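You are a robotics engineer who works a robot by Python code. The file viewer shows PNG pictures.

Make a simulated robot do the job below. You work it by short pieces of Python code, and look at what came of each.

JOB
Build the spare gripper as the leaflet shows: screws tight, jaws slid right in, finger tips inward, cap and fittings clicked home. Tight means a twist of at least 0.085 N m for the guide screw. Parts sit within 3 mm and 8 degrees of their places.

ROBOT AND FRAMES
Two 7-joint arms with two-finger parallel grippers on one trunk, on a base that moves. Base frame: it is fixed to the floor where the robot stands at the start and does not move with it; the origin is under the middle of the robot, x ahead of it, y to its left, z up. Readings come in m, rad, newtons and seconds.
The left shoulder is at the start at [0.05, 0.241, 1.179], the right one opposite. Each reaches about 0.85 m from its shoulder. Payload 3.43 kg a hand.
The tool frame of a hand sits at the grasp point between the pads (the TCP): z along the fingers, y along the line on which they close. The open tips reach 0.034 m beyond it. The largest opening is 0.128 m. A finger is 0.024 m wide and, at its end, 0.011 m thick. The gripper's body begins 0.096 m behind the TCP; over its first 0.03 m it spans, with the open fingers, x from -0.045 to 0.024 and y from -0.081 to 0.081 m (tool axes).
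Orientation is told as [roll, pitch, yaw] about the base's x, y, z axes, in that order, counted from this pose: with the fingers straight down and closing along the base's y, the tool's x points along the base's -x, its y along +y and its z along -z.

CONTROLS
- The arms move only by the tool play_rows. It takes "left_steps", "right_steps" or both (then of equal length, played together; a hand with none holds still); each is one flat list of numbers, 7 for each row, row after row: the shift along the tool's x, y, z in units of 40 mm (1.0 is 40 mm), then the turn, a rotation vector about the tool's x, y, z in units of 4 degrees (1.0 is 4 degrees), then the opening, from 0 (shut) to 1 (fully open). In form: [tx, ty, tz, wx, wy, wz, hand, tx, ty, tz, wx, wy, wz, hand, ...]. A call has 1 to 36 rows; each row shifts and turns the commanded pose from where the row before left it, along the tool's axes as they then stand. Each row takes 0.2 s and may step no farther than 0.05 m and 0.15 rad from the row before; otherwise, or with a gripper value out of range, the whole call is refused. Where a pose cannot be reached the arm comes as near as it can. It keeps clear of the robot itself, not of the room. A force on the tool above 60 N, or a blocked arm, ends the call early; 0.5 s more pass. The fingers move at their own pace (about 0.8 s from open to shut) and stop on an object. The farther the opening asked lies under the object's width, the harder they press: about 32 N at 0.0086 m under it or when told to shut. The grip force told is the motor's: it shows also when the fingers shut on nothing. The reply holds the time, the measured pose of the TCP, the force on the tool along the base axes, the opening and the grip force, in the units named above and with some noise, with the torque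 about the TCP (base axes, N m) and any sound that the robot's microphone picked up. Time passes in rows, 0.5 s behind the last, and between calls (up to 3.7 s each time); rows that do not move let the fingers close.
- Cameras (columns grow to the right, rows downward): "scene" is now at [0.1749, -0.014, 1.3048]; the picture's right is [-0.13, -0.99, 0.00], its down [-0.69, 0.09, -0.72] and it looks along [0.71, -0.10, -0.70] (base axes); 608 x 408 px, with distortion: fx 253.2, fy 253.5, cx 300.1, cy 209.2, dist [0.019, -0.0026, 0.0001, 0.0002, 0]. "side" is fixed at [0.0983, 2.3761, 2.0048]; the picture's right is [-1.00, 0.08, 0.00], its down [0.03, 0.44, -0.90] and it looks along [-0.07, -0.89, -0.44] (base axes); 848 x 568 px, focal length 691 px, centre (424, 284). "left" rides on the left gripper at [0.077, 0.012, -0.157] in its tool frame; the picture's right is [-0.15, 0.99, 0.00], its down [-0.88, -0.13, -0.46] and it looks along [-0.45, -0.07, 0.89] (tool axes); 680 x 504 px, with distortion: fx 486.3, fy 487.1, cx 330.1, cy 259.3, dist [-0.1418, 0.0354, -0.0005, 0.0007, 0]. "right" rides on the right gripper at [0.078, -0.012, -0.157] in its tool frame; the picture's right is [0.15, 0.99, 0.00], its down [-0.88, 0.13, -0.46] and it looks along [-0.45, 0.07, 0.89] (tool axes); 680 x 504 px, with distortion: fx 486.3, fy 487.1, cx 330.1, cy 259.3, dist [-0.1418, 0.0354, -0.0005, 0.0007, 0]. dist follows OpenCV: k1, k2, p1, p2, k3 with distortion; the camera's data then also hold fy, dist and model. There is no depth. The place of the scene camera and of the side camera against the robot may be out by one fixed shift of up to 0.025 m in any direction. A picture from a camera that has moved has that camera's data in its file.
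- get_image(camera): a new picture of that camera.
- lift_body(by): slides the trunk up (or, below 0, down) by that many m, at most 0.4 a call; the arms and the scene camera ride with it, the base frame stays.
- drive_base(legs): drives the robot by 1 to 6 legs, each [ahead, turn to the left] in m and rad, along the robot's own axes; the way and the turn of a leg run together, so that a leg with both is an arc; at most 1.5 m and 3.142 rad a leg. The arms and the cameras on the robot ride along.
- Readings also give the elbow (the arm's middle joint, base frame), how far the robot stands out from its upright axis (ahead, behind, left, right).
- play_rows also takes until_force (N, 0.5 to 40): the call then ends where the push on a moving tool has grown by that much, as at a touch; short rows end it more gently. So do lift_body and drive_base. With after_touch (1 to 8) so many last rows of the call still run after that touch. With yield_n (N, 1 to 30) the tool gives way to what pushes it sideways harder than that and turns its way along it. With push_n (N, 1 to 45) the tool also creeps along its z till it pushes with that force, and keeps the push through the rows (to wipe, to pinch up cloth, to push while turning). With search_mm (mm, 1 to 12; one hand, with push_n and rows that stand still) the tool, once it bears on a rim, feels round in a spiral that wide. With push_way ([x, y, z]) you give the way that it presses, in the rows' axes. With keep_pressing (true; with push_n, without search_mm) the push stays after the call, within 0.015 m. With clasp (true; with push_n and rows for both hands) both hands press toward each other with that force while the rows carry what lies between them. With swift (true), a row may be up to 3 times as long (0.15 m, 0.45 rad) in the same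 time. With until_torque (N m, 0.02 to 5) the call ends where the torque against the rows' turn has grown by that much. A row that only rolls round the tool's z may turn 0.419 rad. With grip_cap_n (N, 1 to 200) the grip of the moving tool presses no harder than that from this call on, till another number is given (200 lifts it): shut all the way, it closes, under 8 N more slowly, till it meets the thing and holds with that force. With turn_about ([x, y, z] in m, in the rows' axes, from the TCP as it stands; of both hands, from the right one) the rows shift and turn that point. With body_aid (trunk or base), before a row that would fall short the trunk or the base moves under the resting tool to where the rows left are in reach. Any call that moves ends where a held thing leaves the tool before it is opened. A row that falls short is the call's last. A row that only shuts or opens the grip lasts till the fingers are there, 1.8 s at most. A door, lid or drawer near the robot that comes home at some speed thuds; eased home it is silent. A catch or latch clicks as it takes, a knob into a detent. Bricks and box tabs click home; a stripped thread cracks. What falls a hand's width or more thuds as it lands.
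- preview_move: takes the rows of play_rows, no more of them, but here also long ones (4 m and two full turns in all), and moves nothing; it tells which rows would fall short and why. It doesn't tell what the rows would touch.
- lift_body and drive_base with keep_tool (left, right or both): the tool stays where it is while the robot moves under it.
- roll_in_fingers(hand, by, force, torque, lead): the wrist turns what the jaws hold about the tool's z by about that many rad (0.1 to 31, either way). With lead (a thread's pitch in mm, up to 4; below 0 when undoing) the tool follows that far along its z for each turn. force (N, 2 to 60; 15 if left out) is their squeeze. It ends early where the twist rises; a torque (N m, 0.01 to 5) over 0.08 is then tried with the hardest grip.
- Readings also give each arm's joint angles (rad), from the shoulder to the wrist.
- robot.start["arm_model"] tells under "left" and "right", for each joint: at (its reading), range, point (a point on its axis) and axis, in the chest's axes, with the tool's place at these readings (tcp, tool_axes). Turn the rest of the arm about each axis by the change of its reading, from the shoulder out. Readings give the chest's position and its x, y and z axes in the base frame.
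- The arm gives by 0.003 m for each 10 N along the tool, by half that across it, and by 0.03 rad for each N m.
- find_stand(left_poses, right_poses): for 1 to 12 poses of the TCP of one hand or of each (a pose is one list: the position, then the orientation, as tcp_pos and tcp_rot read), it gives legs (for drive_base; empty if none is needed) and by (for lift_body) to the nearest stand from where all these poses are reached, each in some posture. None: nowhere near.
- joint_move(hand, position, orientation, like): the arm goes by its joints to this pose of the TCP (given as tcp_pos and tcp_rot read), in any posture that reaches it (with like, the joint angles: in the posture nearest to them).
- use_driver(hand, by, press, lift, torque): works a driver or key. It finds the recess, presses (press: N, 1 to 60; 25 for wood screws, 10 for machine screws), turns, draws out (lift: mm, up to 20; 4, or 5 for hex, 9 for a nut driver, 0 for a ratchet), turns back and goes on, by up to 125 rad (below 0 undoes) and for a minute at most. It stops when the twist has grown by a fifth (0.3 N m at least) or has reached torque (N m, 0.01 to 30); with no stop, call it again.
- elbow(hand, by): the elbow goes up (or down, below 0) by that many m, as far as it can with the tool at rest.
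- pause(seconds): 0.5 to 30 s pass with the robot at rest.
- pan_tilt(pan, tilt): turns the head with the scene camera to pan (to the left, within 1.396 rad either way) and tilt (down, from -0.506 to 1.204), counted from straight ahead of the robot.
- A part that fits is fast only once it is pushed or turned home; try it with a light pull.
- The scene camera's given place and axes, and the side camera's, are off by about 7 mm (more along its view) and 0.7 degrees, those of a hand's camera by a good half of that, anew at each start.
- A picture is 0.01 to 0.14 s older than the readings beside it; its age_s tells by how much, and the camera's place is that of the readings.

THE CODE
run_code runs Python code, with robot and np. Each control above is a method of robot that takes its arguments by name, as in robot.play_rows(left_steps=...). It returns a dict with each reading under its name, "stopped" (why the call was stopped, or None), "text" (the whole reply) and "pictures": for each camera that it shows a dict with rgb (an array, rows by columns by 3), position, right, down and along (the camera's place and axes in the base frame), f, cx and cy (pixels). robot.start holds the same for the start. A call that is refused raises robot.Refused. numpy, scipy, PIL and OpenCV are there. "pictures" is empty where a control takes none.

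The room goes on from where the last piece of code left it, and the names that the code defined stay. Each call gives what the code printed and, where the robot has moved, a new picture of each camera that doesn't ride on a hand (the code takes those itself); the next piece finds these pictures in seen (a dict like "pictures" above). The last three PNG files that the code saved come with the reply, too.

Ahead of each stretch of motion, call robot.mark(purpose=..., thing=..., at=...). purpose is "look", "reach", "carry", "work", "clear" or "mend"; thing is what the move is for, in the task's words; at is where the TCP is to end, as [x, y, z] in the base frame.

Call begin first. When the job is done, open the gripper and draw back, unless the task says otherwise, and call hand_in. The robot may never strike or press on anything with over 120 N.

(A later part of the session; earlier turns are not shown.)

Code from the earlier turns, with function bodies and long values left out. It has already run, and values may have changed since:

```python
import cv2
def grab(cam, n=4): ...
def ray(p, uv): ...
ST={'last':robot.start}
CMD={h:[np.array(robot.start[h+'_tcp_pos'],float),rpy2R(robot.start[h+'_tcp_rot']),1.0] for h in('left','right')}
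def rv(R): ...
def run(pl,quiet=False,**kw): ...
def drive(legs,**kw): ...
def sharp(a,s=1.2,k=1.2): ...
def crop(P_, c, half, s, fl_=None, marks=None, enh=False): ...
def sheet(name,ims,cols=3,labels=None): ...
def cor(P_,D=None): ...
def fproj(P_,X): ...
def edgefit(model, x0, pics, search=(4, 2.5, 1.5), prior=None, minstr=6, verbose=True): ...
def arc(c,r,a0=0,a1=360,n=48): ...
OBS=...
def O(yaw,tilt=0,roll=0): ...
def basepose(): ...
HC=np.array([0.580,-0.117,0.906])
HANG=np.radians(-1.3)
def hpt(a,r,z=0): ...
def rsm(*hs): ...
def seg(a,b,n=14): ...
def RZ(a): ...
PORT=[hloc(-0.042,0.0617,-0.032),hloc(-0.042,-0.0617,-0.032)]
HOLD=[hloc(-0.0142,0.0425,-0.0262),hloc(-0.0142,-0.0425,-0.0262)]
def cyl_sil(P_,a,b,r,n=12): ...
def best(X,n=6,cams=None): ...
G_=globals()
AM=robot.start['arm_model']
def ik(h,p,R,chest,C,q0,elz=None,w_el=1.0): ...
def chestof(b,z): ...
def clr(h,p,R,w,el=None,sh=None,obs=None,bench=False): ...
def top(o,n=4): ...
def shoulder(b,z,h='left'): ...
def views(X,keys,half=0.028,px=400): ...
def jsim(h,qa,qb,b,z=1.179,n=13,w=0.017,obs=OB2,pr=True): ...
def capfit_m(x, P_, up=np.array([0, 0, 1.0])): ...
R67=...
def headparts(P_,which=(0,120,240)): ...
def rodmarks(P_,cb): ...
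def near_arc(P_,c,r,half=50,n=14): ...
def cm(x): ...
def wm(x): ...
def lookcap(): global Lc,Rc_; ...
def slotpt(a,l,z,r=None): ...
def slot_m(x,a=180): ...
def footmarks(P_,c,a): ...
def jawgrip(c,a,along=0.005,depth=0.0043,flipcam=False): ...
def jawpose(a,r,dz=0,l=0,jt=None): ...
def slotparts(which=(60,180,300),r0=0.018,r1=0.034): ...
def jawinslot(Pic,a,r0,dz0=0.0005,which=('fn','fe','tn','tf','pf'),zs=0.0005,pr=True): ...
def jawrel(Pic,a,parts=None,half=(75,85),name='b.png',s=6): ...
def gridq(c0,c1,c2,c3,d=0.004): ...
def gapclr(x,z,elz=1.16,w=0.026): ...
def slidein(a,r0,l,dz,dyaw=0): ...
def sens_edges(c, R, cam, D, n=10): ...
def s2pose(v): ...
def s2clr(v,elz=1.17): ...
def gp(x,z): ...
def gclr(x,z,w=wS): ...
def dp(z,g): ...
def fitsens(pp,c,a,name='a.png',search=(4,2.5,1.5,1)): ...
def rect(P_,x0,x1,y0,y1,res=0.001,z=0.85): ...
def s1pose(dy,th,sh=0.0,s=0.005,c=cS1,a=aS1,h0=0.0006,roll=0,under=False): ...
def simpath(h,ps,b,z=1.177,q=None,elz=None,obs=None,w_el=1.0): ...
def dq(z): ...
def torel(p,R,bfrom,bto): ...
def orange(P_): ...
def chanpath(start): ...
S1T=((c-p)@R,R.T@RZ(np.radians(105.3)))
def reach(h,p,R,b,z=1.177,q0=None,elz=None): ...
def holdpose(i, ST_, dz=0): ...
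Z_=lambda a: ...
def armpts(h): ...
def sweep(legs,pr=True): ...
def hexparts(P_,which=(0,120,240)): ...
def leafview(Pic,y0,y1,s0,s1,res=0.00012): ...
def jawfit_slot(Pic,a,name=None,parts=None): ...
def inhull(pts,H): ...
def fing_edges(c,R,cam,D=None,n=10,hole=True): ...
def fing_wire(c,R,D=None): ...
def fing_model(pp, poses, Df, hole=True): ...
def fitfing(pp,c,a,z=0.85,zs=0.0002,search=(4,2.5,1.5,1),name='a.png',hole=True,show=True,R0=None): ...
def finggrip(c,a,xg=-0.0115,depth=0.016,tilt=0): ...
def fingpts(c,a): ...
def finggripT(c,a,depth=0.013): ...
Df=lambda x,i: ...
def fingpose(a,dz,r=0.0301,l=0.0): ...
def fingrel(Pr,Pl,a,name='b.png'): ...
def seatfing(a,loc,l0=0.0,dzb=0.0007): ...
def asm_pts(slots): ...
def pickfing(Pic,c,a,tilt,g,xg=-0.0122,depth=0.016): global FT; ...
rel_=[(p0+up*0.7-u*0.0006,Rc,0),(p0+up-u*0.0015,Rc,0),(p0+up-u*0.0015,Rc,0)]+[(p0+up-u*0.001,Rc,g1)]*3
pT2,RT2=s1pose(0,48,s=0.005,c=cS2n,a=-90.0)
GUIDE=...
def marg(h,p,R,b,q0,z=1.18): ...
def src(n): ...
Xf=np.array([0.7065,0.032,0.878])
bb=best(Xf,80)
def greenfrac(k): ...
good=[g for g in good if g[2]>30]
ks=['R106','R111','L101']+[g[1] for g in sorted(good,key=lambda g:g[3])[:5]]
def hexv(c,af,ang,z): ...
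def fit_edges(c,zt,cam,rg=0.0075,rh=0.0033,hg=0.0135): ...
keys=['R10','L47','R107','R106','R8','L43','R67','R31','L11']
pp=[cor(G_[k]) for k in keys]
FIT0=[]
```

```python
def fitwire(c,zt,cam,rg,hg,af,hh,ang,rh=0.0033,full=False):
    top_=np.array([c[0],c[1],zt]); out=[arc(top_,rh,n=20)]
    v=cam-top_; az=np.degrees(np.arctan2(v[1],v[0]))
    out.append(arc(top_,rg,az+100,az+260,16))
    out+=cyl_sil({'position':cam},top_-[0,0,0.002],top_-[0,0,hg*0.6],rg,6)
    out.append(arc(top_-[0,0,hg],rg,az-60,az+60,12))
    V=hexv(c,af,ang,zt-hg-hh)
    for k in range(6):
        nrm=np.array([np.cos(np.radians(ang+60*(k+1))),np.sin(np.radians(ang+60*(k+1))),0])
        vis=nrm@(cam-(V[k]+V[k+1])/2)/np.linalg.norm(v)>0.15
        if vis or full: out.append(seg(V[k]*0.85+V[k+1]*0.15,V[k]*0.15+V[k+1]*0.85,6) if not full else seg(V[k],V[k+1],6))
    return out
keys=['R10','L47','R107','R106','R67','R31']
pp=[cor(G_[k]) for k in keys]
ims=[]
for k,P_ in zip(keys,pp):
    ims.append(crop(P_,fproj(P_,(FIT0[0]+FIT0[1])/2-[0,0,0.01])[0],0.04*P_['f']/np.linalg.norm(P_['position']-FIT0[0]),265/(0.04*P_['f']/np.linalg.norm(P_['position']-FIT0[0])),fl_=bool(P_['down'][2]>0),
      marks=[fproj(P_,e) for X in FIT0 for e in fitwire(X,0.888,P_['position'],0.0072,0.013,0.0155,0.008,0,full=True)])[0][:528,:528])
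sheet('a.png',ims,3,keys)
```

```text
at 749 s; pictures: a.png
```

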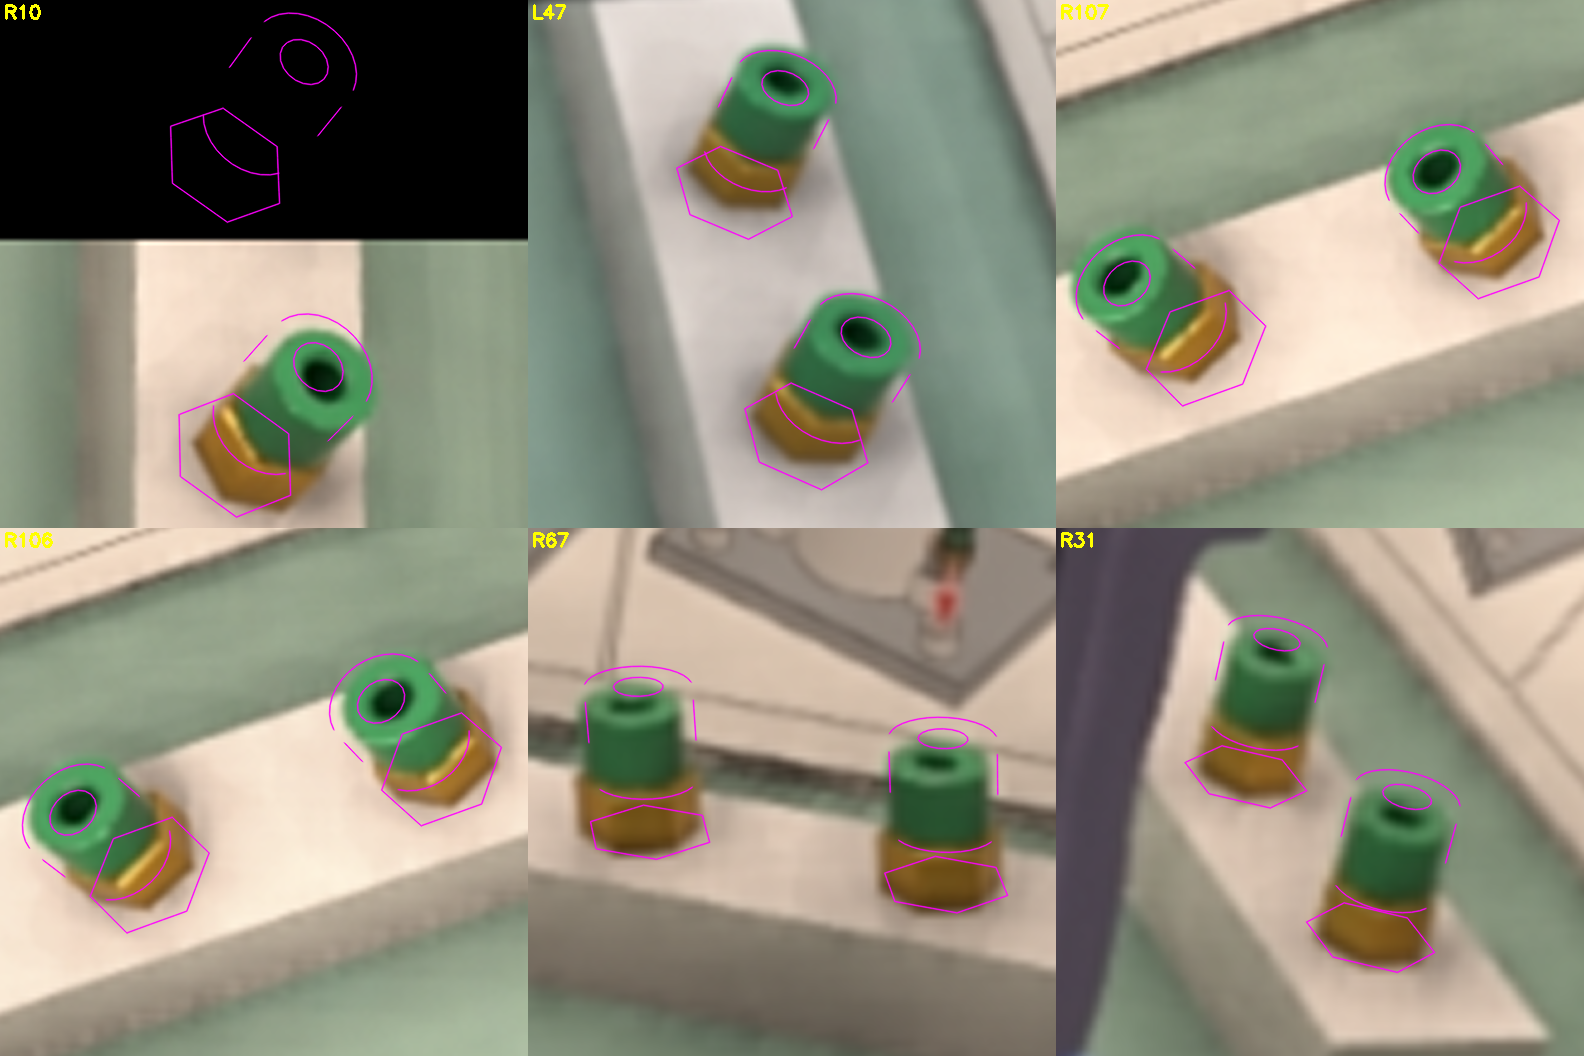

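```python
keys=['L47','R107','R106','R67','R31','L43','R8']
pp=[cor(G_[k]) for k in keys]
# per-picture initial shift from the dark holes
def holeuv(P_,X,n=12):
    u=fproj(P_,X)[0]; x,y=int(round(u[0])),int(round(u[1])); pa=P_['rgb'][y-n:y+n+1,x-n:x+n+1].astype(float)
    if pa.shape[:2]!=(2*n+1,2*n+1): return None
    m=((pa[...,1]>pa[...,0]*1.3)&(pa.sum(2)<100)).astype(np.uint8); nl,lab,st,ce=cv2.connectedComponentsWithStats(m)
    if nl<2: return None
    j=1+st[1:,4].argmax(); return ce[j]+[x-n,y-n]
C0=[np.array([0.707,0.0597,0.8865]),np.array([0.707,0.016,0.8865])]
sh0=[]
for P_ in pp:
    ds=[]
    for X in C0:
        uv=holeuv(P_,X)
        if uv is not None:
            o,v=ray(P_,uv); v=v/np.linalg.norm(v); ds.append(o+v*((X-o)@v)-X)
    d=np.mean(ds,0); sh0+= [d@P_['right'],d@P_['down']]
def mfit(x,full=False):
    rg,hg,af,hh,rh,a0,a1,dx,dy=x[:9]; out=[]
    for i,P_ in enumerate(pp):
        d=x[9+2*i]*P_['right']+x[10+2*i]*P_['down']
        for X,a in((C0[0]+[dx,dy,0],a0),(C0[1]-[dx,dy,0],a1)):
            Y=X+d; es=fitwire(Y,Y[2],P_['position'],rg,hg,af,hh,a*1e3,rh,full=True)
            keep=es[:5]
            for k in range(6):
                an=np.radians(ANG0[X[1]<0.04]+60*(k+1)); v=P_['position']-X
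                if full or (np.cos(an)*v[0]+np.sin(an)*v[1])/np.hypot(v[0],v[1])>0.4: e=es[5+k]; keep.append(e if full else seg(e[0]*0.85+e[-1]*0.15,e[0]*0.15+e[-1]*0.85,6))
            out+=[(e,[i]) for e in keep]
    return out
res=[]
for a in(0,15,30,45):
    ANG0={False:a,True:a}
    x=edgefit(mfit,[0.0065,0.010,0.0145,0.007,0.003,a*1e-3,a*1e-3,0,0]+sh0,pp,search=(2.5,1.5,1),minstr=5,verbose=False); res.append(x); print(a,(x[:9]*1e3).round(2))
```

```text
0 [  6.79   9.19  15.09   8.99   2.78  -8.22 -20.18   0.52   0.54]
15 [ 6.78  9.19 14.32  9.08  2.77 28.08 28.55  0.52  0.54]
30 [ 6.78  9.19 14.46  9.02  2.77 28.46 28.99  0.52  0.54]
45 [ 6.78  9.19 14.5   8.99  2.77 29.29 29.45  0.51  0.53]
at 749 s; pictures: none, as the robot has not moved
```

```python
x=res[2]; M=mfit(x,True); ims=[]
for i,(k,P_) in enumerate(list(zip(keys,pp))[:6]):
    hf=0.04*P_['f']/np.linalg.norm(P_['position']-FIT0[0])
    ims.append(crop(P_,fproj(P_,(FIT0[0]+FIT0[1])/2-[0,0,0.01])[0],hf,265/hf,fl_=bool(P_['down'][2]>0),marks=[fproj(P_,e[0]) for e in M if e[1]==[i]])[0][:528,:528])
sheet('a.png',ims,3,keys)
# leaflet panel 12
P_=cor(R67); u=np.array([fproj(P_,[0.707,0.03,0.92])[0]]); 
def leafpt(y,z): return np.array([0.772+0.563*(z-0.85),y,z])
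for X in (leafpt(0.02,0.89),):
    bb=best(X,14); print(bb)
```

```text
[(0.42, 'L29'), (0.42, 'L30'), (0.48, 'L24'), (0.48, 'L28'), (0.72, 'R99'), (0.73, 'R101'), (0.74, 'L58'), (0.74, 'R100'), (0.75, 'L53'), (0.76, 'R102'), (0.77, 'L51'), (0.78, 'L12'), (0.78, 'L13'), (0.79, 'L45')]
at 749 s; pictures: a.png
```

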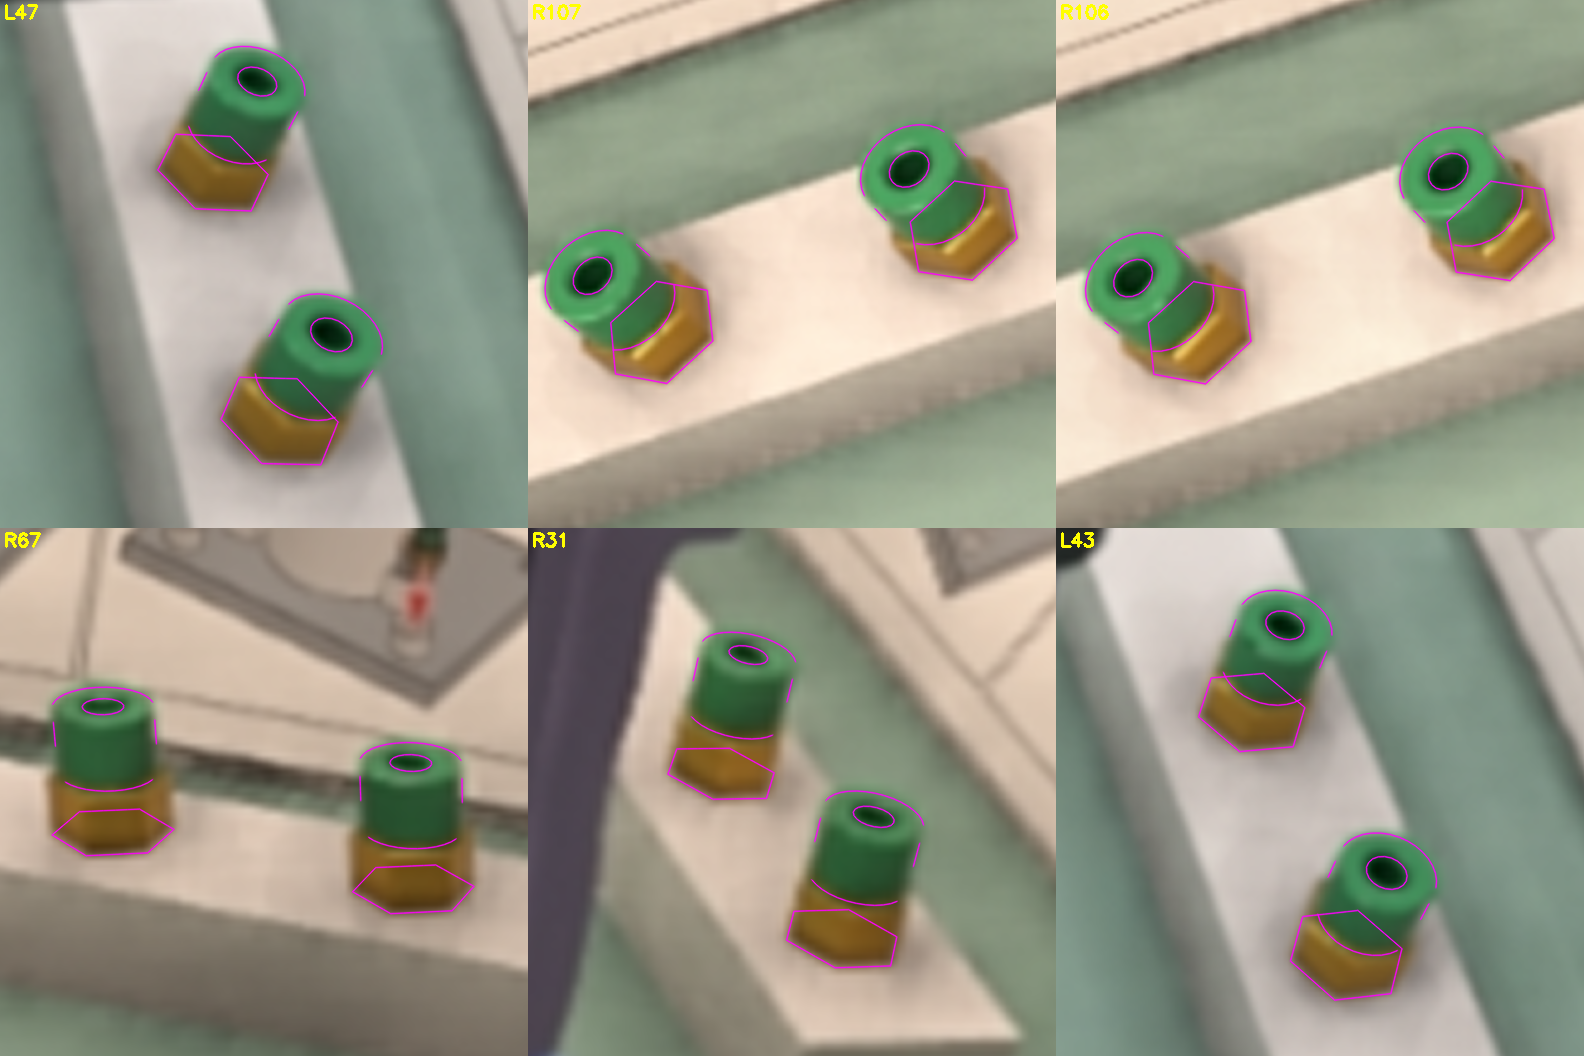

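```python
def rectleaf(P_,y0,y1,z0,z1,px=780):
    Q=cor(P_); ys=np.linspace(y0,y1,px); n=int(px*(z1-z0)*1.148/abs(y1-y0)); zs=np.linspace(z1,z0,n)
    Y,Z=np.meshgrid(ys,zs); X=np.stack([0.772+0.563*(Z-0.85),Y,Z],-1).reshape(-1,3); q=fproj(Q,X).reshape(n,px,2).astype(np.float32)
    return cv2.remap(sharp(P_['rgb']),q[...,0],q[...,1],cv2.INTER_CUBIC)
print(best(leafpt(-0.19,0.89),16)); print(best(leafpt(-0.07,0.89),16)); print(best(leafpt(0.09,0.89),16))
ims=[rectleaf(G_[k],0.18,-0.24,0.85,0.95,1600) for k in ('R67','R106','L53')]
sheet('a.png',ims,1)
```

```text
[(0.69, 'R79'), (0.7, 'L52'), (0.73, 'R57'), (0.73, 'R80'), (0.75, 'L38'), (0.77, 'R8'), (0.78, 'L37'), (0.78, 'R56'), (0.78, 'R81'), (0.79, 'L67'), (0.79, 'R112'), (0.79, 'R113'), (0.81, 'R107'), (0.81, 'R111'), (0.81, 'R2'), (0.81, 'R92')]
[(0.66, 'R99'), (0.67, 'R100'), (0.67, 'R101'), (0.68, 'L51'), (0.68, 'L56'), (0.68, 'L57'), (0.69, 'L22'), (0.69, 'L23'), (0.69, 'R102'), (0.73, 'L50'), (0.74, 'R112'), (0.74, 'R113'), (0.75, 'R103'), (0.75, 'R24'), (0.75, 'R81'), (0.76, 'L21')]
[(0.43, 'L41'), (0.43, 'L49'), (0.44, 'L29'), (0.44, 'L30'), (0.48, 'L40'), (0.48, 'L48'), (0.5, 'L24'), (0.5, 'L28'), (0.64, 'R76'), (0.76, 'R86'), (0.77, 'R75'), (0.8, 'L2'), (0.8, 'R99'), (0.81, 'R100'), (0.81, 'R101'), (0.84, 'L53')]
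at 749 s; pictures: a.png
```

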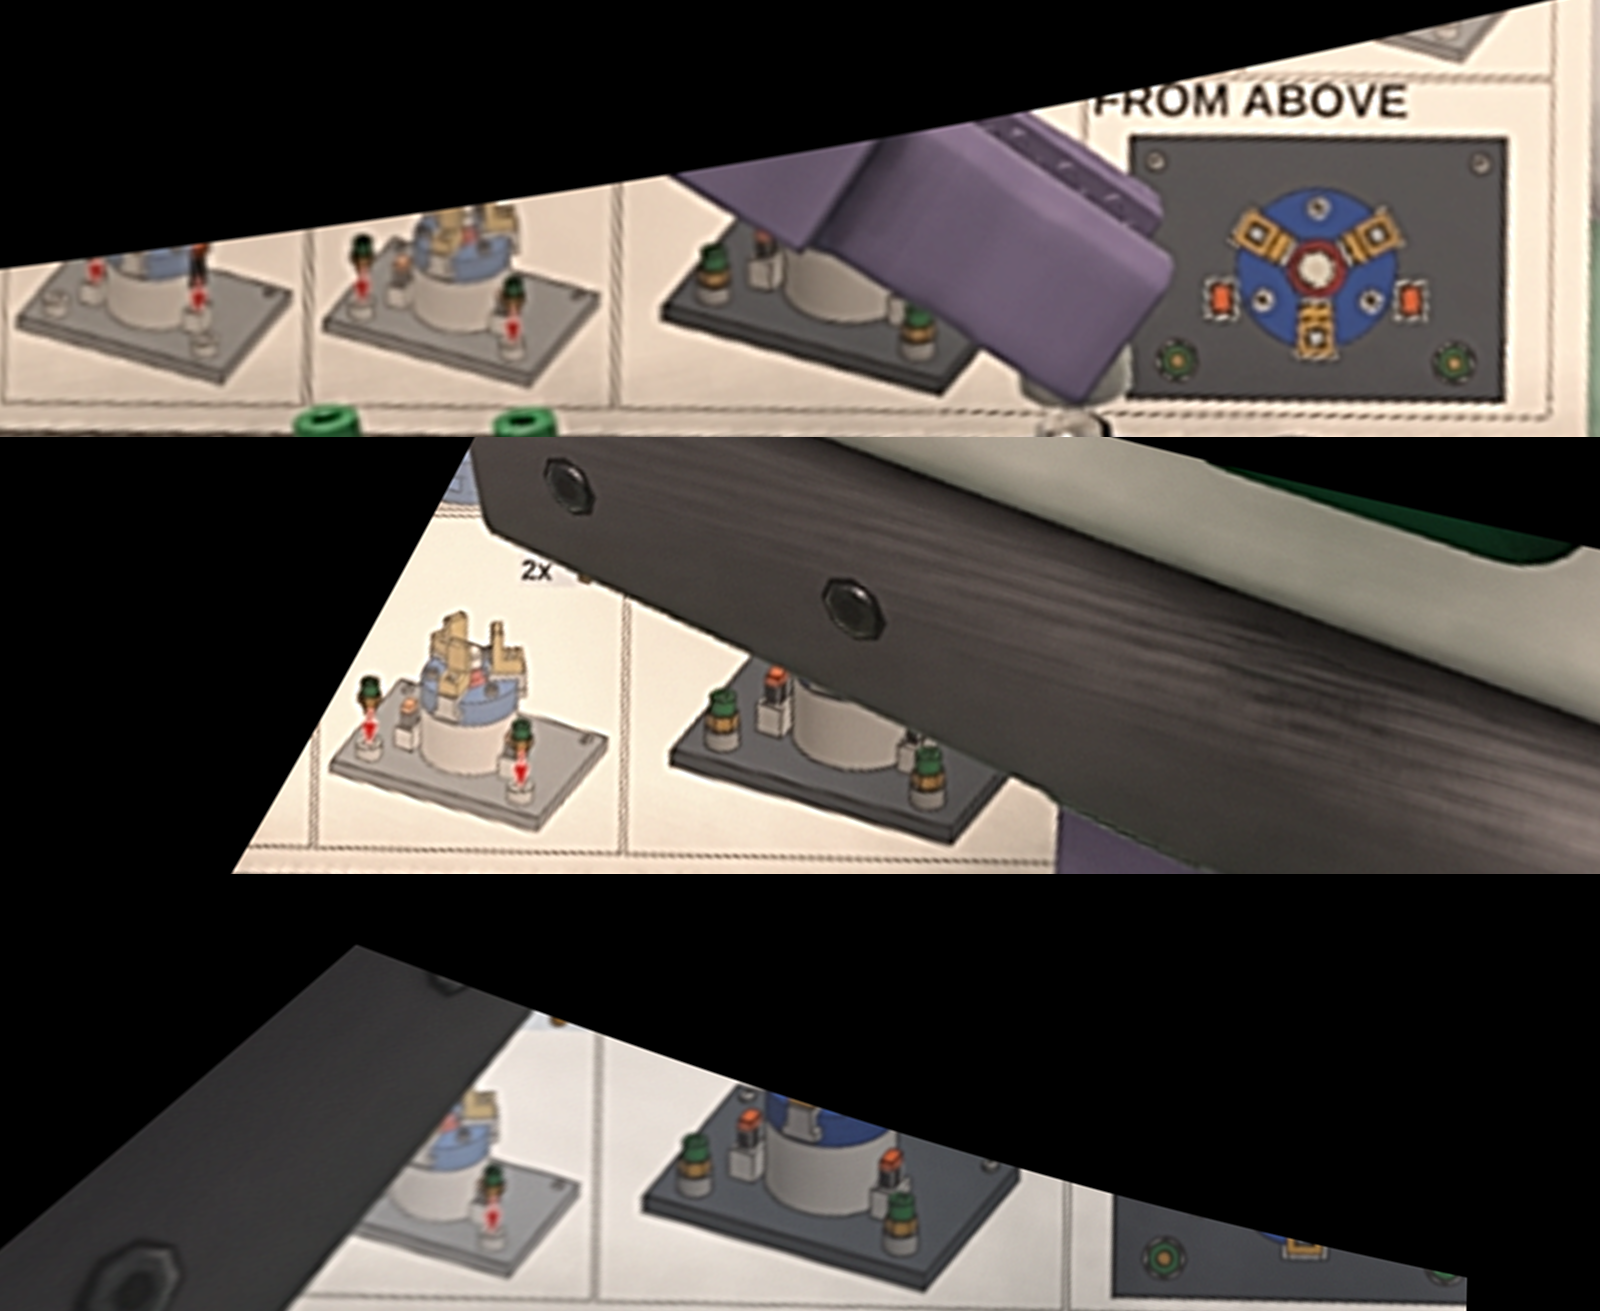

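```python
print({k:(np.array(v).shape, np.array(v).min(0).round(3), np.array(v).max(0).round(3)) for k,v in GUIDE.items()})
def boxcloud(c,R,hs,st=0.002):
    g=[np.linspace(-h,h,max(2,int(2*h/st)+1)) for h in hs]; X=np.stack(np.meshgrid(*g,indexing='ij'),-1).reshape(-1,3)
    X=X[(np.abs(np.abs(X)-hs)<1e-9).any(1)]; return np.array(c)+X@np.array(R).T
FIN={k:v for k,v in GUIDE.items() if k in('guide','jaws','ports','holders')}
FIN['housing']=np.vstack([arc(HC+[0,0,z],0.034,n=60) for z in np.arange(-0.044,0.001,0.004)])
FIN['brass']=np.vstack([boxcloud(hpt(a,0.028,0.042),RZ(HANG+np.radians(a)),np.array([0.013,0.009,0.02])) for a in(60,180,300)])
FIN['sens']=np.vstack([boxcloud(HOLD[i]+[0,0,0.001],RZ(HANG),np.array([0.0059,0.0041,0.0175])) for i in(0,1)])
FIN['leaflet']=OBS['leaflet']
FITC=[np.array([0.7075,0.0602,0.868]),np.array([0.7065,0.0155,0.868])]  # hex bottoms
def fitpose(base,yaw,tilt=0,low=0.004,roll=0):
    # base: middle of the hex's underside. lowest finger corner `low` above it; the fitting's axis passes through the pad
    R=O(yaw,tilt,roll); s=np.sign(np.sin(np.radians(tilt))) if tilt else 0
    if not tilt: return base+[0,0,low]-R@np.array([0,0,0.034]),R
    cs=[R@np.array([sx*0.012,0,0.034]) for sx in(1,-1)]; k=int(np.argmin([c[2] for c in cs])); cor_=cs[k]
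    u=cs[1-k]-cs[k]; u[2]=0; u/=np.linalg.norm(u)
    off=0.012*max(0,1-abs(tilt)/45)   # corner this far beside the axis
    return base+[0,0,low]-u*off-cor_,R
print(O(0,20)@np.array([0,0,1.]),O(90,20)@np.array([0,0,1.]))
qL=np.array(ST['last']['left_joint angles']); qR=np.array(ST['last']['right_joint angles'])
lo,hi=np.array(AM['left']['range']).T; print(lo,hi); print(np.array(AM['right']['range']).T)
```

```text
{'guide': ((1320, 3), array([ 0.544, -0.153,  0.906]), array([ 0.616, -0.081,  0.926])), 'asm': ((960, 3), array([ 0.542, -0.154,  0.932]), array([ 0.606, -0.081,  0.967])), 'jaws': ((72, 3), array([ 0.54 , -0.157,  0.912]), array([ 0.609, -0.078,  0.932])), 'ports': ((240, 3), array([ 0.527, -0.187,  0.866]), array([ 0.549, -0.045,  0.874])), 'holders': ((160, 3), array([ 0.555, -0.167,  0.876]), array([ 0.576, -0.067,  0.88 ]))}
[-0.342   0.     -0.9397] [-0.     -0.342  -0.9397]
[-1.1519 -0.4014 -2.5656  0.0349 -2.8623 -2.0071 -3.002 ] [2.9671 2.5656 2.5656 2.5133 2.8623 2.0071 3.002 ]
[[-1.1519 -0.4014 -2.5656  0.0349 -2.8623 -2.0071 -3.002 ]
 [ 2.9671  2.5656  2.5656  2.5133  2.8623  2.0071  3.002 ]]
at 749 s; pictures: none, as the robot has not moved
```

```python
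import time
def marg2(h,p,R,b,q0,z=1.18,elzs=(1.15,1.22,1.29,1.35),branchB=None):
    ch,C=chestof(b,z); bs=[]
    d=np.linalg.norm(p-R[:,2]*0.236-shoulder(b,z,h))
    if d>0.605 or d<0.23: return None
    for elz in elzs:
        for j7 in(-2,0,2):
            qq=q0.copy(); qq[6]=j7; q,F_,e=ik(h,p,R,ch,C,qq,elz); e+=np.linalg.norm(rv(F_['R'].T@R))*0.1
            if e<5e-4:
                bs.append((round(float(np.minimum(q-lo,hi-q)[:6].min()),2),q.round(2).tolist(),round(float(d),3))); break
    return max(bs) if bs else None
t0=time.time()
b0=basepose(); b=np.array([b0[0],b0[1],0.05])
for h,q0_ in(('right',qR),('left',qL)):
    for nm,X in(('fit1',FITC[1]),('port1',PORT[1])):
        for yaw in(-1,59,119,179,-121,-61):
            for tilt in(0,25,-25):
                p,R=fitpose(X,yaw,tilt); m=marg2(h,p,R,b,q0_,elzs=(1.2,1.3))
                if m: print(h,nm,yaw,tilt,m,top(clr(h,p,R,0.02,obs={k:v for k,v in FIN.items() if k!='ports'}),2))
print(time.time()-t0)
```

```text
right port1 -1 0 (0.29, [1.65, -0.12, -1.73, 1.7, -1.52, 1.39, -1.27], 0.433) [('tip+/holders', 6.6), ('fin+/guide', 9.2)]
right port1 -1 25 (0.29, [1.65, -0.11, -1.84, 1.35, -0.98, 1.37, -1.74], 0.502) [('fin+/guide', 0.6), ('fin+/brass', 3.1)]
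right port1 -1 -25 (0.13, [1.65, -0.27, -1.78, 1.9, -1.91, 1.6, -0.88], 0.388) [('tip+/sens', 5.6), ('tip+/holders', 8.5)]
right port1 59 0 (0.29, [1.65, -0.12, -1.73, 1.7, -1.52, 1.39, -2.32], 0.433) [('tip-/holders', 8.4), ('tip-/sens', 12.0)]
right port1 59 -25 (0.37, [2.0, -0.03, -2.04, 2.14, -1.96, 0.79, -1.75], 0.328) [('tip-/sens', 7.6), ('tip-/holders', 9.3)]
right port1 119 0 (0.29, [1.65, -0.12, -1.73, 1.7, -1.52, 1.39, 2.92], 0.433) [('tip-/holders', 0.7), ('tip-/sens', 4.5)]
right port1 119 -25 (0.02, [2.33, -0.27, -2.48, 1.86, -2.84, -0.42, -1.66], 0.398) [('tip-/holders', 1.7), ('tip-/sens', 4.5)]
right port1 179 0 (0.29, [1.65, -0.12, -1.73, 1.7, -1.52, 1.39, 1.87], 0.433) [('tip-/holders', 6.6), ('fin-/guide', 9.2)]
right port1 179 25 (0.13, [1.65, -0.27, -1.78, 1.9, -1.91, 1.6, 2.26], 0.388) [('tip-/sens', 5.6), ('tip-/holders', 8.5)]
right port1 179 -25 (0.29, [1.65, -0.11, -1.84, 1.35, -0.98, 1.37, 1.4], 0.502) [('fin-/guide', 0.6), ('fin-/brass', 3.1)]
right port1 -121 0 (0.29, [1.65, -0.12, -1.73, 1.7, -1.52, 1.39, 0.82], 0.433) [('tip+/holders', 8.4), ('tip+/sens', 12.0)]
right port1 -121 25 (0.37, [2.0, -0.03, -2.04, 2.14, -1.96, 0.8, 1.39], 0.328) [('tip+/sens', 7.6), ('tip+/holders', 9.3)]
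right port1 -61 0 (0.29, [1.65, -0.12, -1.73, 1.7, -1.52, 1.39, -0.22], 0.433) [('tip+/holders', 0.7), ('tip+/sens', 4.5)]
right port1 -61 25 (0.6, [1.65, 0.2, -1.82, 1.86, -1.36, 0.93, -0.46], 0.398) [('tip+/holders', 1.7), ('tip+/sens', 4.5)]
left fit1 -1 0 (0.1, [-1.0, 2.47, 0.59, 1.66, -1.11, 0.99, -2.58], 0.441) [('tip-/leaflet', 51.6), ('tip+/leaflet', 52.0)]
left fit1 -1 -25 (0.3, [-0.85, 2.25, 0.45, 2.1, -1.93, 0.69, -1.94], 0.338) [('tip-/leaflet', 52.4), ('tip+/leaflet', 52.8)]
left fit1 59 0 (0.1, [-1.0, 2.47, 0.59, 1.66, -1.11, 0.99, -1.54], 0.441) [('tip-/leaflet', 40.1), ('fin-/leaflet', 50.1)]
left fit1 59 25 (0.02, [-1.11, 2.55, 0.41, 1.24, -0.37, 1.2, -2.2], 0.519) [('body/leaflet', 42.8), ('tip-/leaflet', 43.0)]
left fit1 59 -25 (0.02, [-1.06, 2.55, 0.71, 1.92, -1.73, 1.18, -0.9], 0.382) [('cam/brass', 33.6), ('tip-/leaflet', 43.4)]
left fit1 119 0 (0.1, [-1.0, 2.47, 0.59, 1.66, -1.11, 0.99, -0.49], 0.441) [('tip-/leaflet', 40.1), ('fin-/leaflet', 50.2)]
left fit1 119 25 (0.31, [-0.84, 2.26, 0.32, 1.76, -0.69, 0.61, -1.02], 0.419) [('tip-/leaflet', 43.4), ('fin-/leaflet', 57.4)]
left fit1 179 0 (0.1, [-1.0, 2.47, 0.59, 1.66, -1.11, 0.98, 0.56], 0.441) [('tip+/leaflet', 51.6), ('tip-/leaflet', 52.0)]
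left fit1 179 25 (0.3, [-0.85, 2.25, 0.45, 2.1, 1.22, -0.69, -1.94], 0.338) [('tip+/leaflet', 52.4), ('tip-/leaflet', 52.8)]
left fit1 -121 0 (0.1, [-1.0, 2.47, 0.58, 1.66, -1.11, 0.98, 1.61], 0.441) [('tip+/leaflet', 40.1), ('fin+/leaflet', 50.1)]
left fit1 -121 25 (0.02, [-1.06, 2.55, 0.71, 1.92, 1.41, -1.18, -0.9], 0.382) [('tip+/leaflet', 43.4), ('motor/brass', 47.7)]
left fit1 -121 -25 (0.02, [-1.11, 2.55, 0.41, 1.24, -0.37, 1.2, 0.94], 0.519) [('cam/leaflet', 35.9), ('body/leaflet', 42.8)]
left fit1 -61 0 (0.1, [-1.0, 2.47, 0.59, 1.66, -1.11, 0.98, 2.65], 0.441) [('tip+/leaflet', 40.1), ('fin+/leaflet', 50.2)]
left fit1 -61 -25 (0.3, [-0.84, 2.26, 0.32, 1.76, -0.69, 0.61, 2.12], 0.419) [('tip+/leaflet', 43.4), ('fin+/leaflet', 57.4)]
left port1 59 25 (0.09, [-1.01, 2.47, 0.72, 2.15, -0.91, 0.74, -1.26], 0.325) [('fin+/brass', -0.9), ('fin-/brass', 3.1)]
left port1 -121 -25 (0.09, [-1.01, 2.47, 0.71, 2.15, -0.91, 0.74, 1.88], 0.325) [('fin-/brass', -0.9), ('fin+/brass', 3.1)]
11.101870775222778
at 749 s; pictures: none, as the robot has not moved
```

```python
t0=time.time()
obsF={k:v for k,v in FIN.items() if k!='ports'}
for hd in(-0.1,0.05):
  b=np.array([b0[0],b0[1],hd])
  for z in(1.18,1.10):
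    for yaw in(75,90,105,119):
        for tilt in(25,35,45):
            p,R=fitpose(PORT[1],yaw,tilt); c=top(clr('left',p,R,0.02,obs=obsF),1)
            if c[0][1]<0: continue
            m=marg2('left',p,R,b,qL,z=z,elzs=(z+0.02,z+0.12))
            if m: print(hd,z,yaw,tilt,m,c)
print(time.time()-t0)
for hd in(0.45,0.55,0.65,0.75,0.85):
    b=np.array([b0[0],b0[1],hd])
    print(hd,[(nm,marg2('right',*fitpose(X,179,0),b,qR,elzs=(1.15,1.25))) for nm,X in(('f0',FITC[0]),('f1',FITC[1]),('p0',PORT[0]),('p1',PORT[1]))])
print(time.time()-t0)
```

```text
-0.1 1.18 75 25 (0.12, [-0.82, 2.22, 0.48, 2.39, -1.22, 0.6, -0.77], 0.261) [('fin+/brass', 3.7)]
-0.1 1.18 90 25 (0.02, [-0.77, 2.18, 0.42, 2.49, -1.51, 0.54, -0.28], 0.233) [('tip-/sens', 0.2)]
-0.1 1.1 75 25 (0.11, [-0.65, 2.08, 0.66, 2.4, -1.01, 0.9, -0.78], 0.257) [('fin+/brass', 3.7)]
0.05 1.18 75 25 (0.16, [-0.98, 2.4, 0.68, 2.26, -1.09, 0.62, -0.88], 0.296) [('fin+/brass', 3.7)]
0.05 1.18 90 25 (0.15, [-0.95, 2.36, 0.65, 2.36, -1.36, 0.54, -0.4], 0.269) [('tip-/sens', 0.2)]
0.05 1.1 75 25 (0.24, [-0.9, 2.26, 0.92, 2.27, -0.98, 0.92, -0.83], 0.293) [('fin+/brass', 3.7)]
0.05 1.1 90 25 (0.14, [-0.85, 2.21, 0.9, 2.38, -1.13, 0.84, -0.46], 0.265) [('tip-/sens', 0.2)]
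1.616793155670166
0.45 [('f0', None), ('f1', (0.06, [1.46, -0.34, -1.41, 0.44, -1.8, 1.56, 1.24], 0.604)), ('p0', (0.37, [1.47, -0.03, -1.57, 1.53, -1.67, 1.57, 2.03], 0.468)), ('p1', (0.47, [1.83, 0.26, -1.92, 2.04, -1.47, 1.22, 2.19], 0.353))]
0.55 [('f0', None), ('f1', (0.31, [1.47, -0.09, -1.5, 0.77, -1.7, 1.55, 1.43], 0.581)), ('p0', (0.44, [1.47, 0.09, -1.57, 1.63, -1.67, 1.57, 2.11], 0.447)), ('p1', (0.38, [1.83, 0.37, -1.93, 2.13, -1.5, 1.22, 2.27], 0.33))]
0.65 [('f0', (0.27, [1.47, -0.13, -1.46, 0.58, -1.73, 1.55, 1.38], 0.596)), ('f1', (0.46, [1.47, 0.1, -1.52, 0.98, -1.68, 1.55, 1.55], 0.557)), ('p0', (0.55, [1.82, 0.15, -1.94, 1.74, -1.37, 1.21, 2.17], 0.425)), ('p1', (0.29, [1.85, 0.48, -1.96, 2.22, -1.52, 1.22, 2.35], 0.307))]
0.75 [('f0', (0.46, [1.47, 0.09, -1.5, 0.86, -1.69, 1.55, 1.53], 0.572)), ('f1', (0.46, [1.47, 0.28, -1.52, 1.16, -1.67, 1.55, 1.64], 0.532)), ('p0', (0.61, [1.83, 0.27, -1.95, 1.84, -1.4, 1.21, 2.25], 0.402)), ('p1', (0.21, [1.87, 0.59, -1.99, 2.31, -1.55, 1.22, 2.43], 0.284))]
0.85 [('f0', (0.46, [1.47, 0.29, -1.51, 1.06, -1.67, 1.55, 1.63], 0.547)), ('f1', (0.46, [1.46, 0.45, -1.52, 1.31, -1.67, 1.55, 1.72], 0.508)), ('p0', (0.58, [1.84, 0.4, -1.97, 1.94, -1.43, 1.21, 2.33], 0.379)), ('p1', (0.12, [1.89, 0.71, -2.03, 2.39, -1.58, 1.22, 2.5], 0.26))]
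5.96342396736145
at 749 s; pictures: none, as the robot has not moved
```

```python
robot.mark(purpose='work',thing='finger and jaw, pressed right in',at=rel_[2][0].round(4).tolist())
r=run({'right':rel_[:3]})
pu=rel_[-1][0]+[0,0,0.047]
robot.mark(purpose='clear',thing='finger',at=pu.round(4).tolist())
Rr_=rel_[-1][1]; g_=rel_[-1][2]
rows=rel_[3:]+[(rel_[-1][0]+[0,0,dz],Rr_,g_) for dz in(0.004,0.014,0.029,0.042,0.047)]
r=run({'right':rows})
R115=grab('right'); S115=grab('scene',6)
sheet('a.png',[crop(R115,fproj(cor(R115),HC+[0,0,0.03])[0],130,3)[0],crop(S115,fproj(cor(S115),HC+[0,0,0.01])[0],60,6.5)[0]],2)
for hd in(0.0,0.05,0.1,0.15):
    b=np.array([b0[0],b0[1],hd]); 
    print(hd,'L hold0',marg2('left',*holdpose(0,S1T,-0.017),b,qL),'\n   R pick',marg2('right',pT2,RT2,b,qR,elzs=(1.1,1.15,1.22,1.29)),'\n   R hold1',marg2('right',*holdpose(1,S1T,-0.017),b,qR,elzs=(1.1,1.15,1.22,1.29)))
sweep([[0,0.08-basepose()[2]]])
```

```text
right pos [ 0.5605 -0.1165  0.9855] rpy [ -0.1  -0.1 178.9] err mm [-1.6 -1.2  0.7] F [-2.6, 1.9, 0.5] T [-0.01, 0.14, 0.03] w 0.0143 gf 32.0
  t 750.0 stopped: None | base [0.2348, -0.2984, 0.318] chest z 1.1806 ["right joints allow a turn about the tool's z of: [1.047, -4.887]", 'stops so far: 3']
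right pos [ 0.5618 -0.1142  1.0318] rpy [  0.5   0.1 178.9] err mm [ 0.2  1.1 -0. ] F [0.4, -0.3, -0.2] T [-0.01, 0.0, 0.03] w 0.0194 gf 0.1
  t 752.5 stopped: None | base [0.2348, -0.2985, 0.318] chest z 1.1806 ["right joints allow a turn about the tool's z of: [1.571, -4.887]", 'stops so far: 3']
0.0 L hold0 (0.02, [-0.64, 2.41, -0.22, 2.07, -2.84, -0.67, -2.44], 0.346) 
   R pick (0.36, [1.48, 0.75, -1.99, 2.16, -1.73, 0.39, -0.22], 0.324) 
   R hold1 (0.46, [1.73, 0.29, -2.06, 2.05, -1.96, 0.4, -2.7], 0.35)
0.05 L hold0 (0.07, [-0.71, 2.47, -0.14, 2.03, -2.8, -0.69, -2.45], 0.355) 
   R pick (0.31, [1.47, 0.82, -1.99, 2.2, -1.81, 0.39, -0.15], 0.313) 
   R hold1 (0.42, [1.74, 0.35, -2.07, 2.1, -2.05, 0.42, -2.61], 0.339)
0.1 L hold0 (0.02, [-0.76, 2.54, -0.08, 2.0, -2.75, -0.72, -2.46], 0.364) 
   R pick (0.27, [1.47, 0.88, -2.0, 2.24, -1.9, 0.39, -0.08], 0.302) 
   R hold1 (0.37, [1.74, 0.4, -2.08, 2.14, -2.13, 0.43, -2.53], 0.328)
0.15 L hold0 (0.02, [-0.81, 2.55, 0.02, 1.95, -2.83, -0.72, -2.37], 0.375) 
   R pick (0.23, [1.46, 0.95, -2.01, 2.28, -1.97, 0.39, -0.01], 0.291) 
   R hold1 (0.33, [1.75, 0.46, -2.1, 2.18, -2.2, 0.45, -2.45], 0.317)
after leg 0 [ 0.236 -0.299  0.08 ]
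('left', 0) (np.float64(0.04), 'asm', [0.24, -0.3, 0.08])
('right', 0) (np.float64(0.019), 'asm', [0.24, -0.3, 0.21])
bench leg distance 0.323
at 753 s; pictures: scene, side, a.png
```

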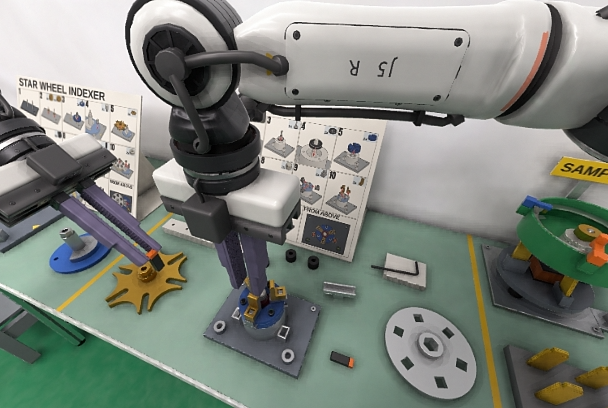

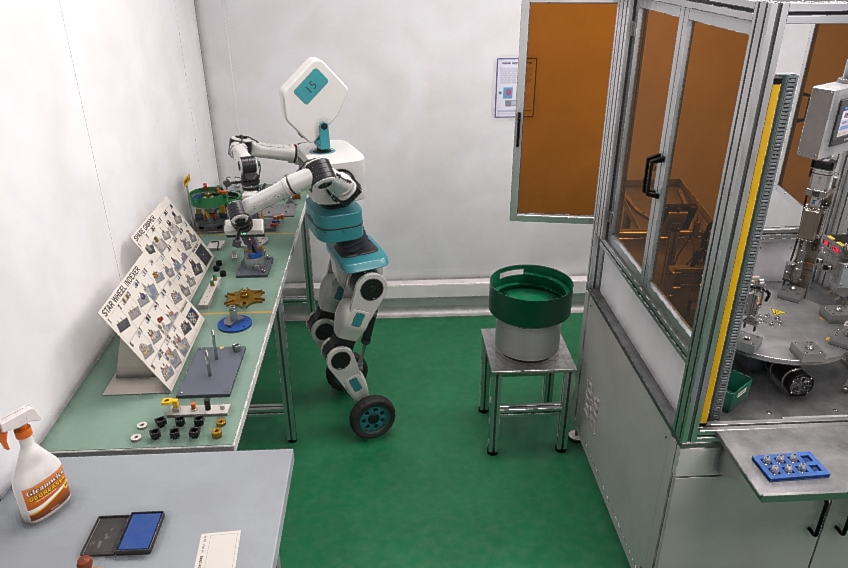

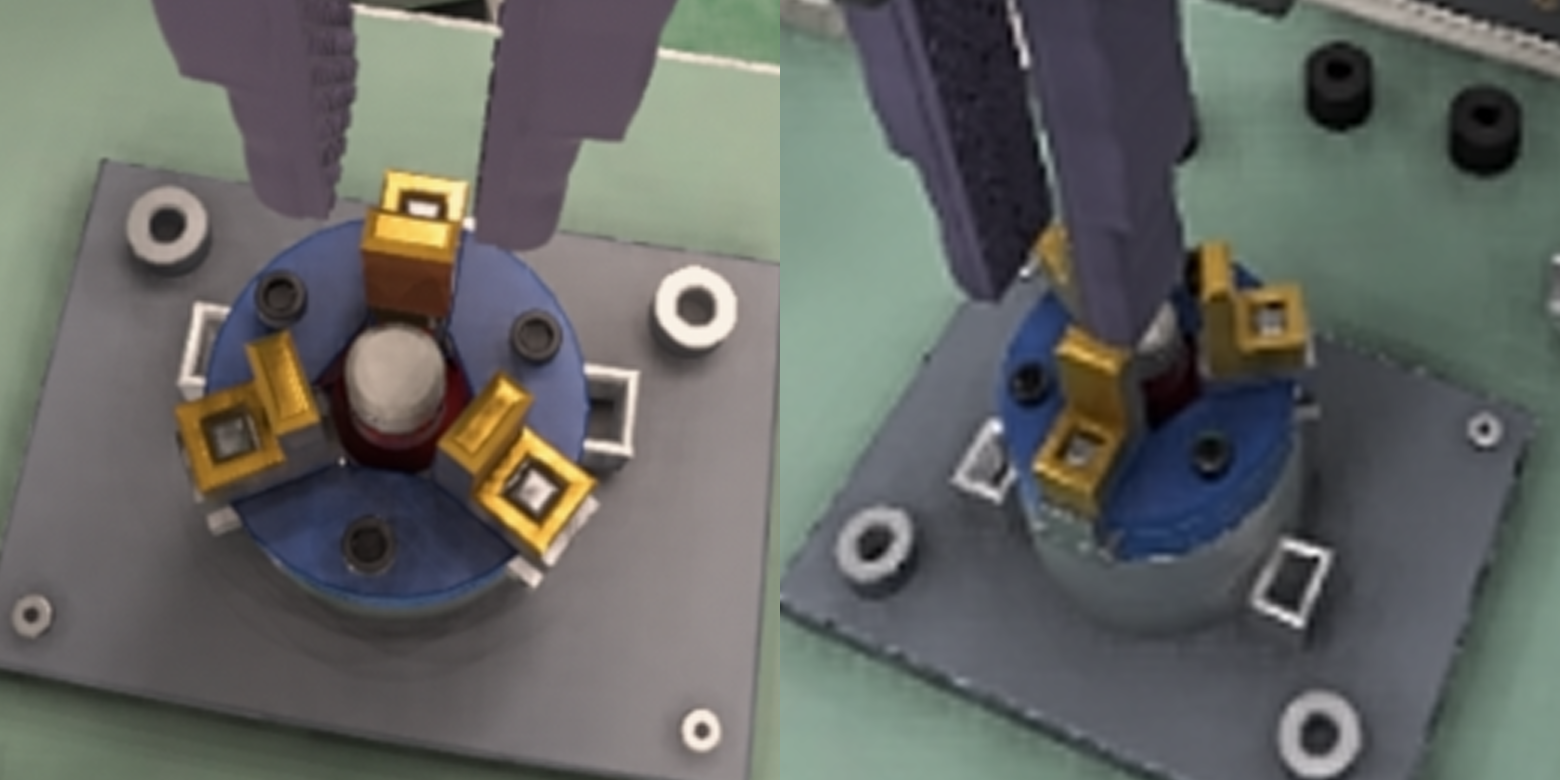

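```python
qL=np.array(ST['last']['left_joint angles']); qR=np.array(ST['last']['right_joint angles'])
for hd in(-0.15,-0.1,-0.05,0.0,0.05):
    b=np.array([b0[0],b0[1],hd]); ch,C=chestof(b,1.18); out=[]
    for elz in(1.25,1.3,1.33,1.36,1.39):
        q,F_,e=ik('left',*holdpose(0,S1T,-0.017),ch,C,qL,elz); out.append((round(F_['pts'][3][2],2),round(e*1e3,1),q.round(2).tolist()[:4]))
    print(hd,out)
    print('   R hold1',marg2('right',*holdpose(1,S1T,-0.017),b,qR,elzs=(1.1,1.15,1.22,1.29)))
sweep([[0,-0.04-basepose()[2]]])
r=ST['last']; print(r['stands out'])
```

```text
-0.15 [(np.float64(1.25), 0.0, [0.37, 1.86, -0.92, 2.16]), (np.float64(1.3), 0.0, [-0.05, 2.01, -0.64, 2.16]), (np.float64(1.33), 0.0, [-0.24, 2.14, -0.57, 2.16]), (np.float64(1.36), 0.0, [-0.42, 2.32, -0.54, 2.16]), (np.float64(1.38), 0.0, [-0.6, 2.55, -0.57, 2.16])]
   R hold1 (0.48, [1.79, 0.1, -2.09, 1.92, -1.65, 0.31, -2.98], 0.382)
-0.1 [(np.float64(1.25), 0.0, [0.05, 1.83, -0.58, 2.13]), (np.float64(1.3), 0.0, [-0.25, 2.02, -0.43, 2.13]), (np.float64(1.33), 0.0, [-0.37, 2.17, -0.41, 2.13]), (np.float64(1.36), 0.0, [-0.51, 2.37, -0.43, 2.13]), (np.float64(1.37), 0.0, [-0.62, 2.55, -0.48, 2.13])]
   R hold1 (0.55, [1.57, 0.25, -1.89, 1.97, -1.81, 0.55, -2.98], 0.371)
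-0.05 [(np.float64(1.25), 0.0, [-0.28, 1.84, -0.23, 2.1]), (np.float64(1.3), 0.0, [-0.42, 2.05, -0.24, 2.1]), (np.float64(1.33), 0.0, [-0.49, 2.21, -0.27, 2.1]), (np.float64(1.36), 0.0, [-0.59, 2.42, -0.33, 2.1]), (np.float64(1.37), 0.0, [-0.65, 2.55, -0.38, 2.1])]
   R hold1 (0.5, [1.73, 0.24, -2.05, 2.01, -1.87, 0.39, -2.8], 0.361)
0.0 [(np.float64(1.25), 0.0, [-0.56, 1.88, 0.06, 2.07]), (np.float64(1.3), 0.0, [-0.57, 2.1, -0.08, 2.07]), (np.float64(1.33), 0.0, [-0.6, 2.26, -0.15, 2.07]), (np.float64(1.36), 0.0, [-0.66, 2.48, -0.25, 2.07]), (np.float64(1.36), 0.0, [-0.68, 2.55, -0.28, 2.07])]
   R hold1 (0.46, [1.73, 0.29, -2.06, 2.05, -1.96, 0.4, -2.7], 0.35)
0.05 [(np.float64(1.25), 0.0, [-0.76, 1.94, 0.27, 2.03]), (np.float64(1.3), 0.0, [-0.69, 2.15, 0.06, 2.03]), (np.float64(1.33), 0.0, [-0.68, 2.32, -0.05, 2.03]), (np.float64(1.36), 0.0, [-0.72, 2.55, -0.18, 2.03]), (np.float64(1.36), 0.0, [-0.72, 2.55, -0.18, 2.03])]
   R hold1 (0.42, [1.74, 0.35, -2.07, 2.1, -2.05, 0.42, -2.61], 0.339)
after leg 0 [ 0.236 -0.299 -0.04 ]
('left', 0) (np.float64(0.033), 'asm', [0.24, -0.3, -0.01])
('right', 0) (np.float64(0.019), 'asm', [0.24, -0.3, 0.21])
bench leg distance 0.323
[0.509, 0.28, 0.542, 0.293]
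at 753 s; pictures: none, as the robot has not moved
```

```python
gl,gr=CMD['left'][2],CMD['right'][2]
bA=basepose(); turn=0.02-bA[2]
pe,_=torel(CMD['left'][0],CMD['left'][1],bA,np.array([bA[0],bA[1],0.02]))
robot.mark(purpose='carry',thing='sensor',at=pe.round(3).tolist())
r=drive([[0.0,float(turn)]])
rsm(); CMD['left'][2]=gl; CMD['right'][2]=gr
L102=grab('left'); R116=grab('right'); S116=grab('scene',6)
sheet('a.png',[L102['rgb'],R116['rgb'][::-1,::-1]],2)
print(ST['last']['left_joint angles'],ST['last']['right_joint angles'])
```

```text
left pos [ 0.6387 -0.0442  1.0286] rpy [   0.2  -42.  -108. ] err mm [0. 0. 0.] F [-1.0, 0.2, 0.2] T [0.0, -0.02, 0.02] w 0.0111 gf 32.0
right pos [ 0.5985 -0.2156  1.0303] rpy [  0.5   0.1 162.3] err mm [0. 0. 0.] F [-0.2, 0.5, -0.4] T [-0.02, 0.01, 0.02] w 0.0194 gf 0.0
  t 754.0 stopped: None | base [0.2357, -0.2961, 0.028] chest z 1.1806 ['stops so far: 3']
stands out [0.509, 0.28, 0.543, 0.293] chest [0.2355, -0.2987, 1.1806] [[0.9997, 0.0248, 0.0001], [-0.0248, 0.9997, -0.0005], [-0.0002, 0.0005, 1.0]]
[-0.702, 2.283, 0.372, 1.669, -0.248, 1.225, 1.265] [1.806, 0.01, -1.539, 1.587, -1.332, 1.604, 1.918]
at 754 s; pictures: scene, side, a.png
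```

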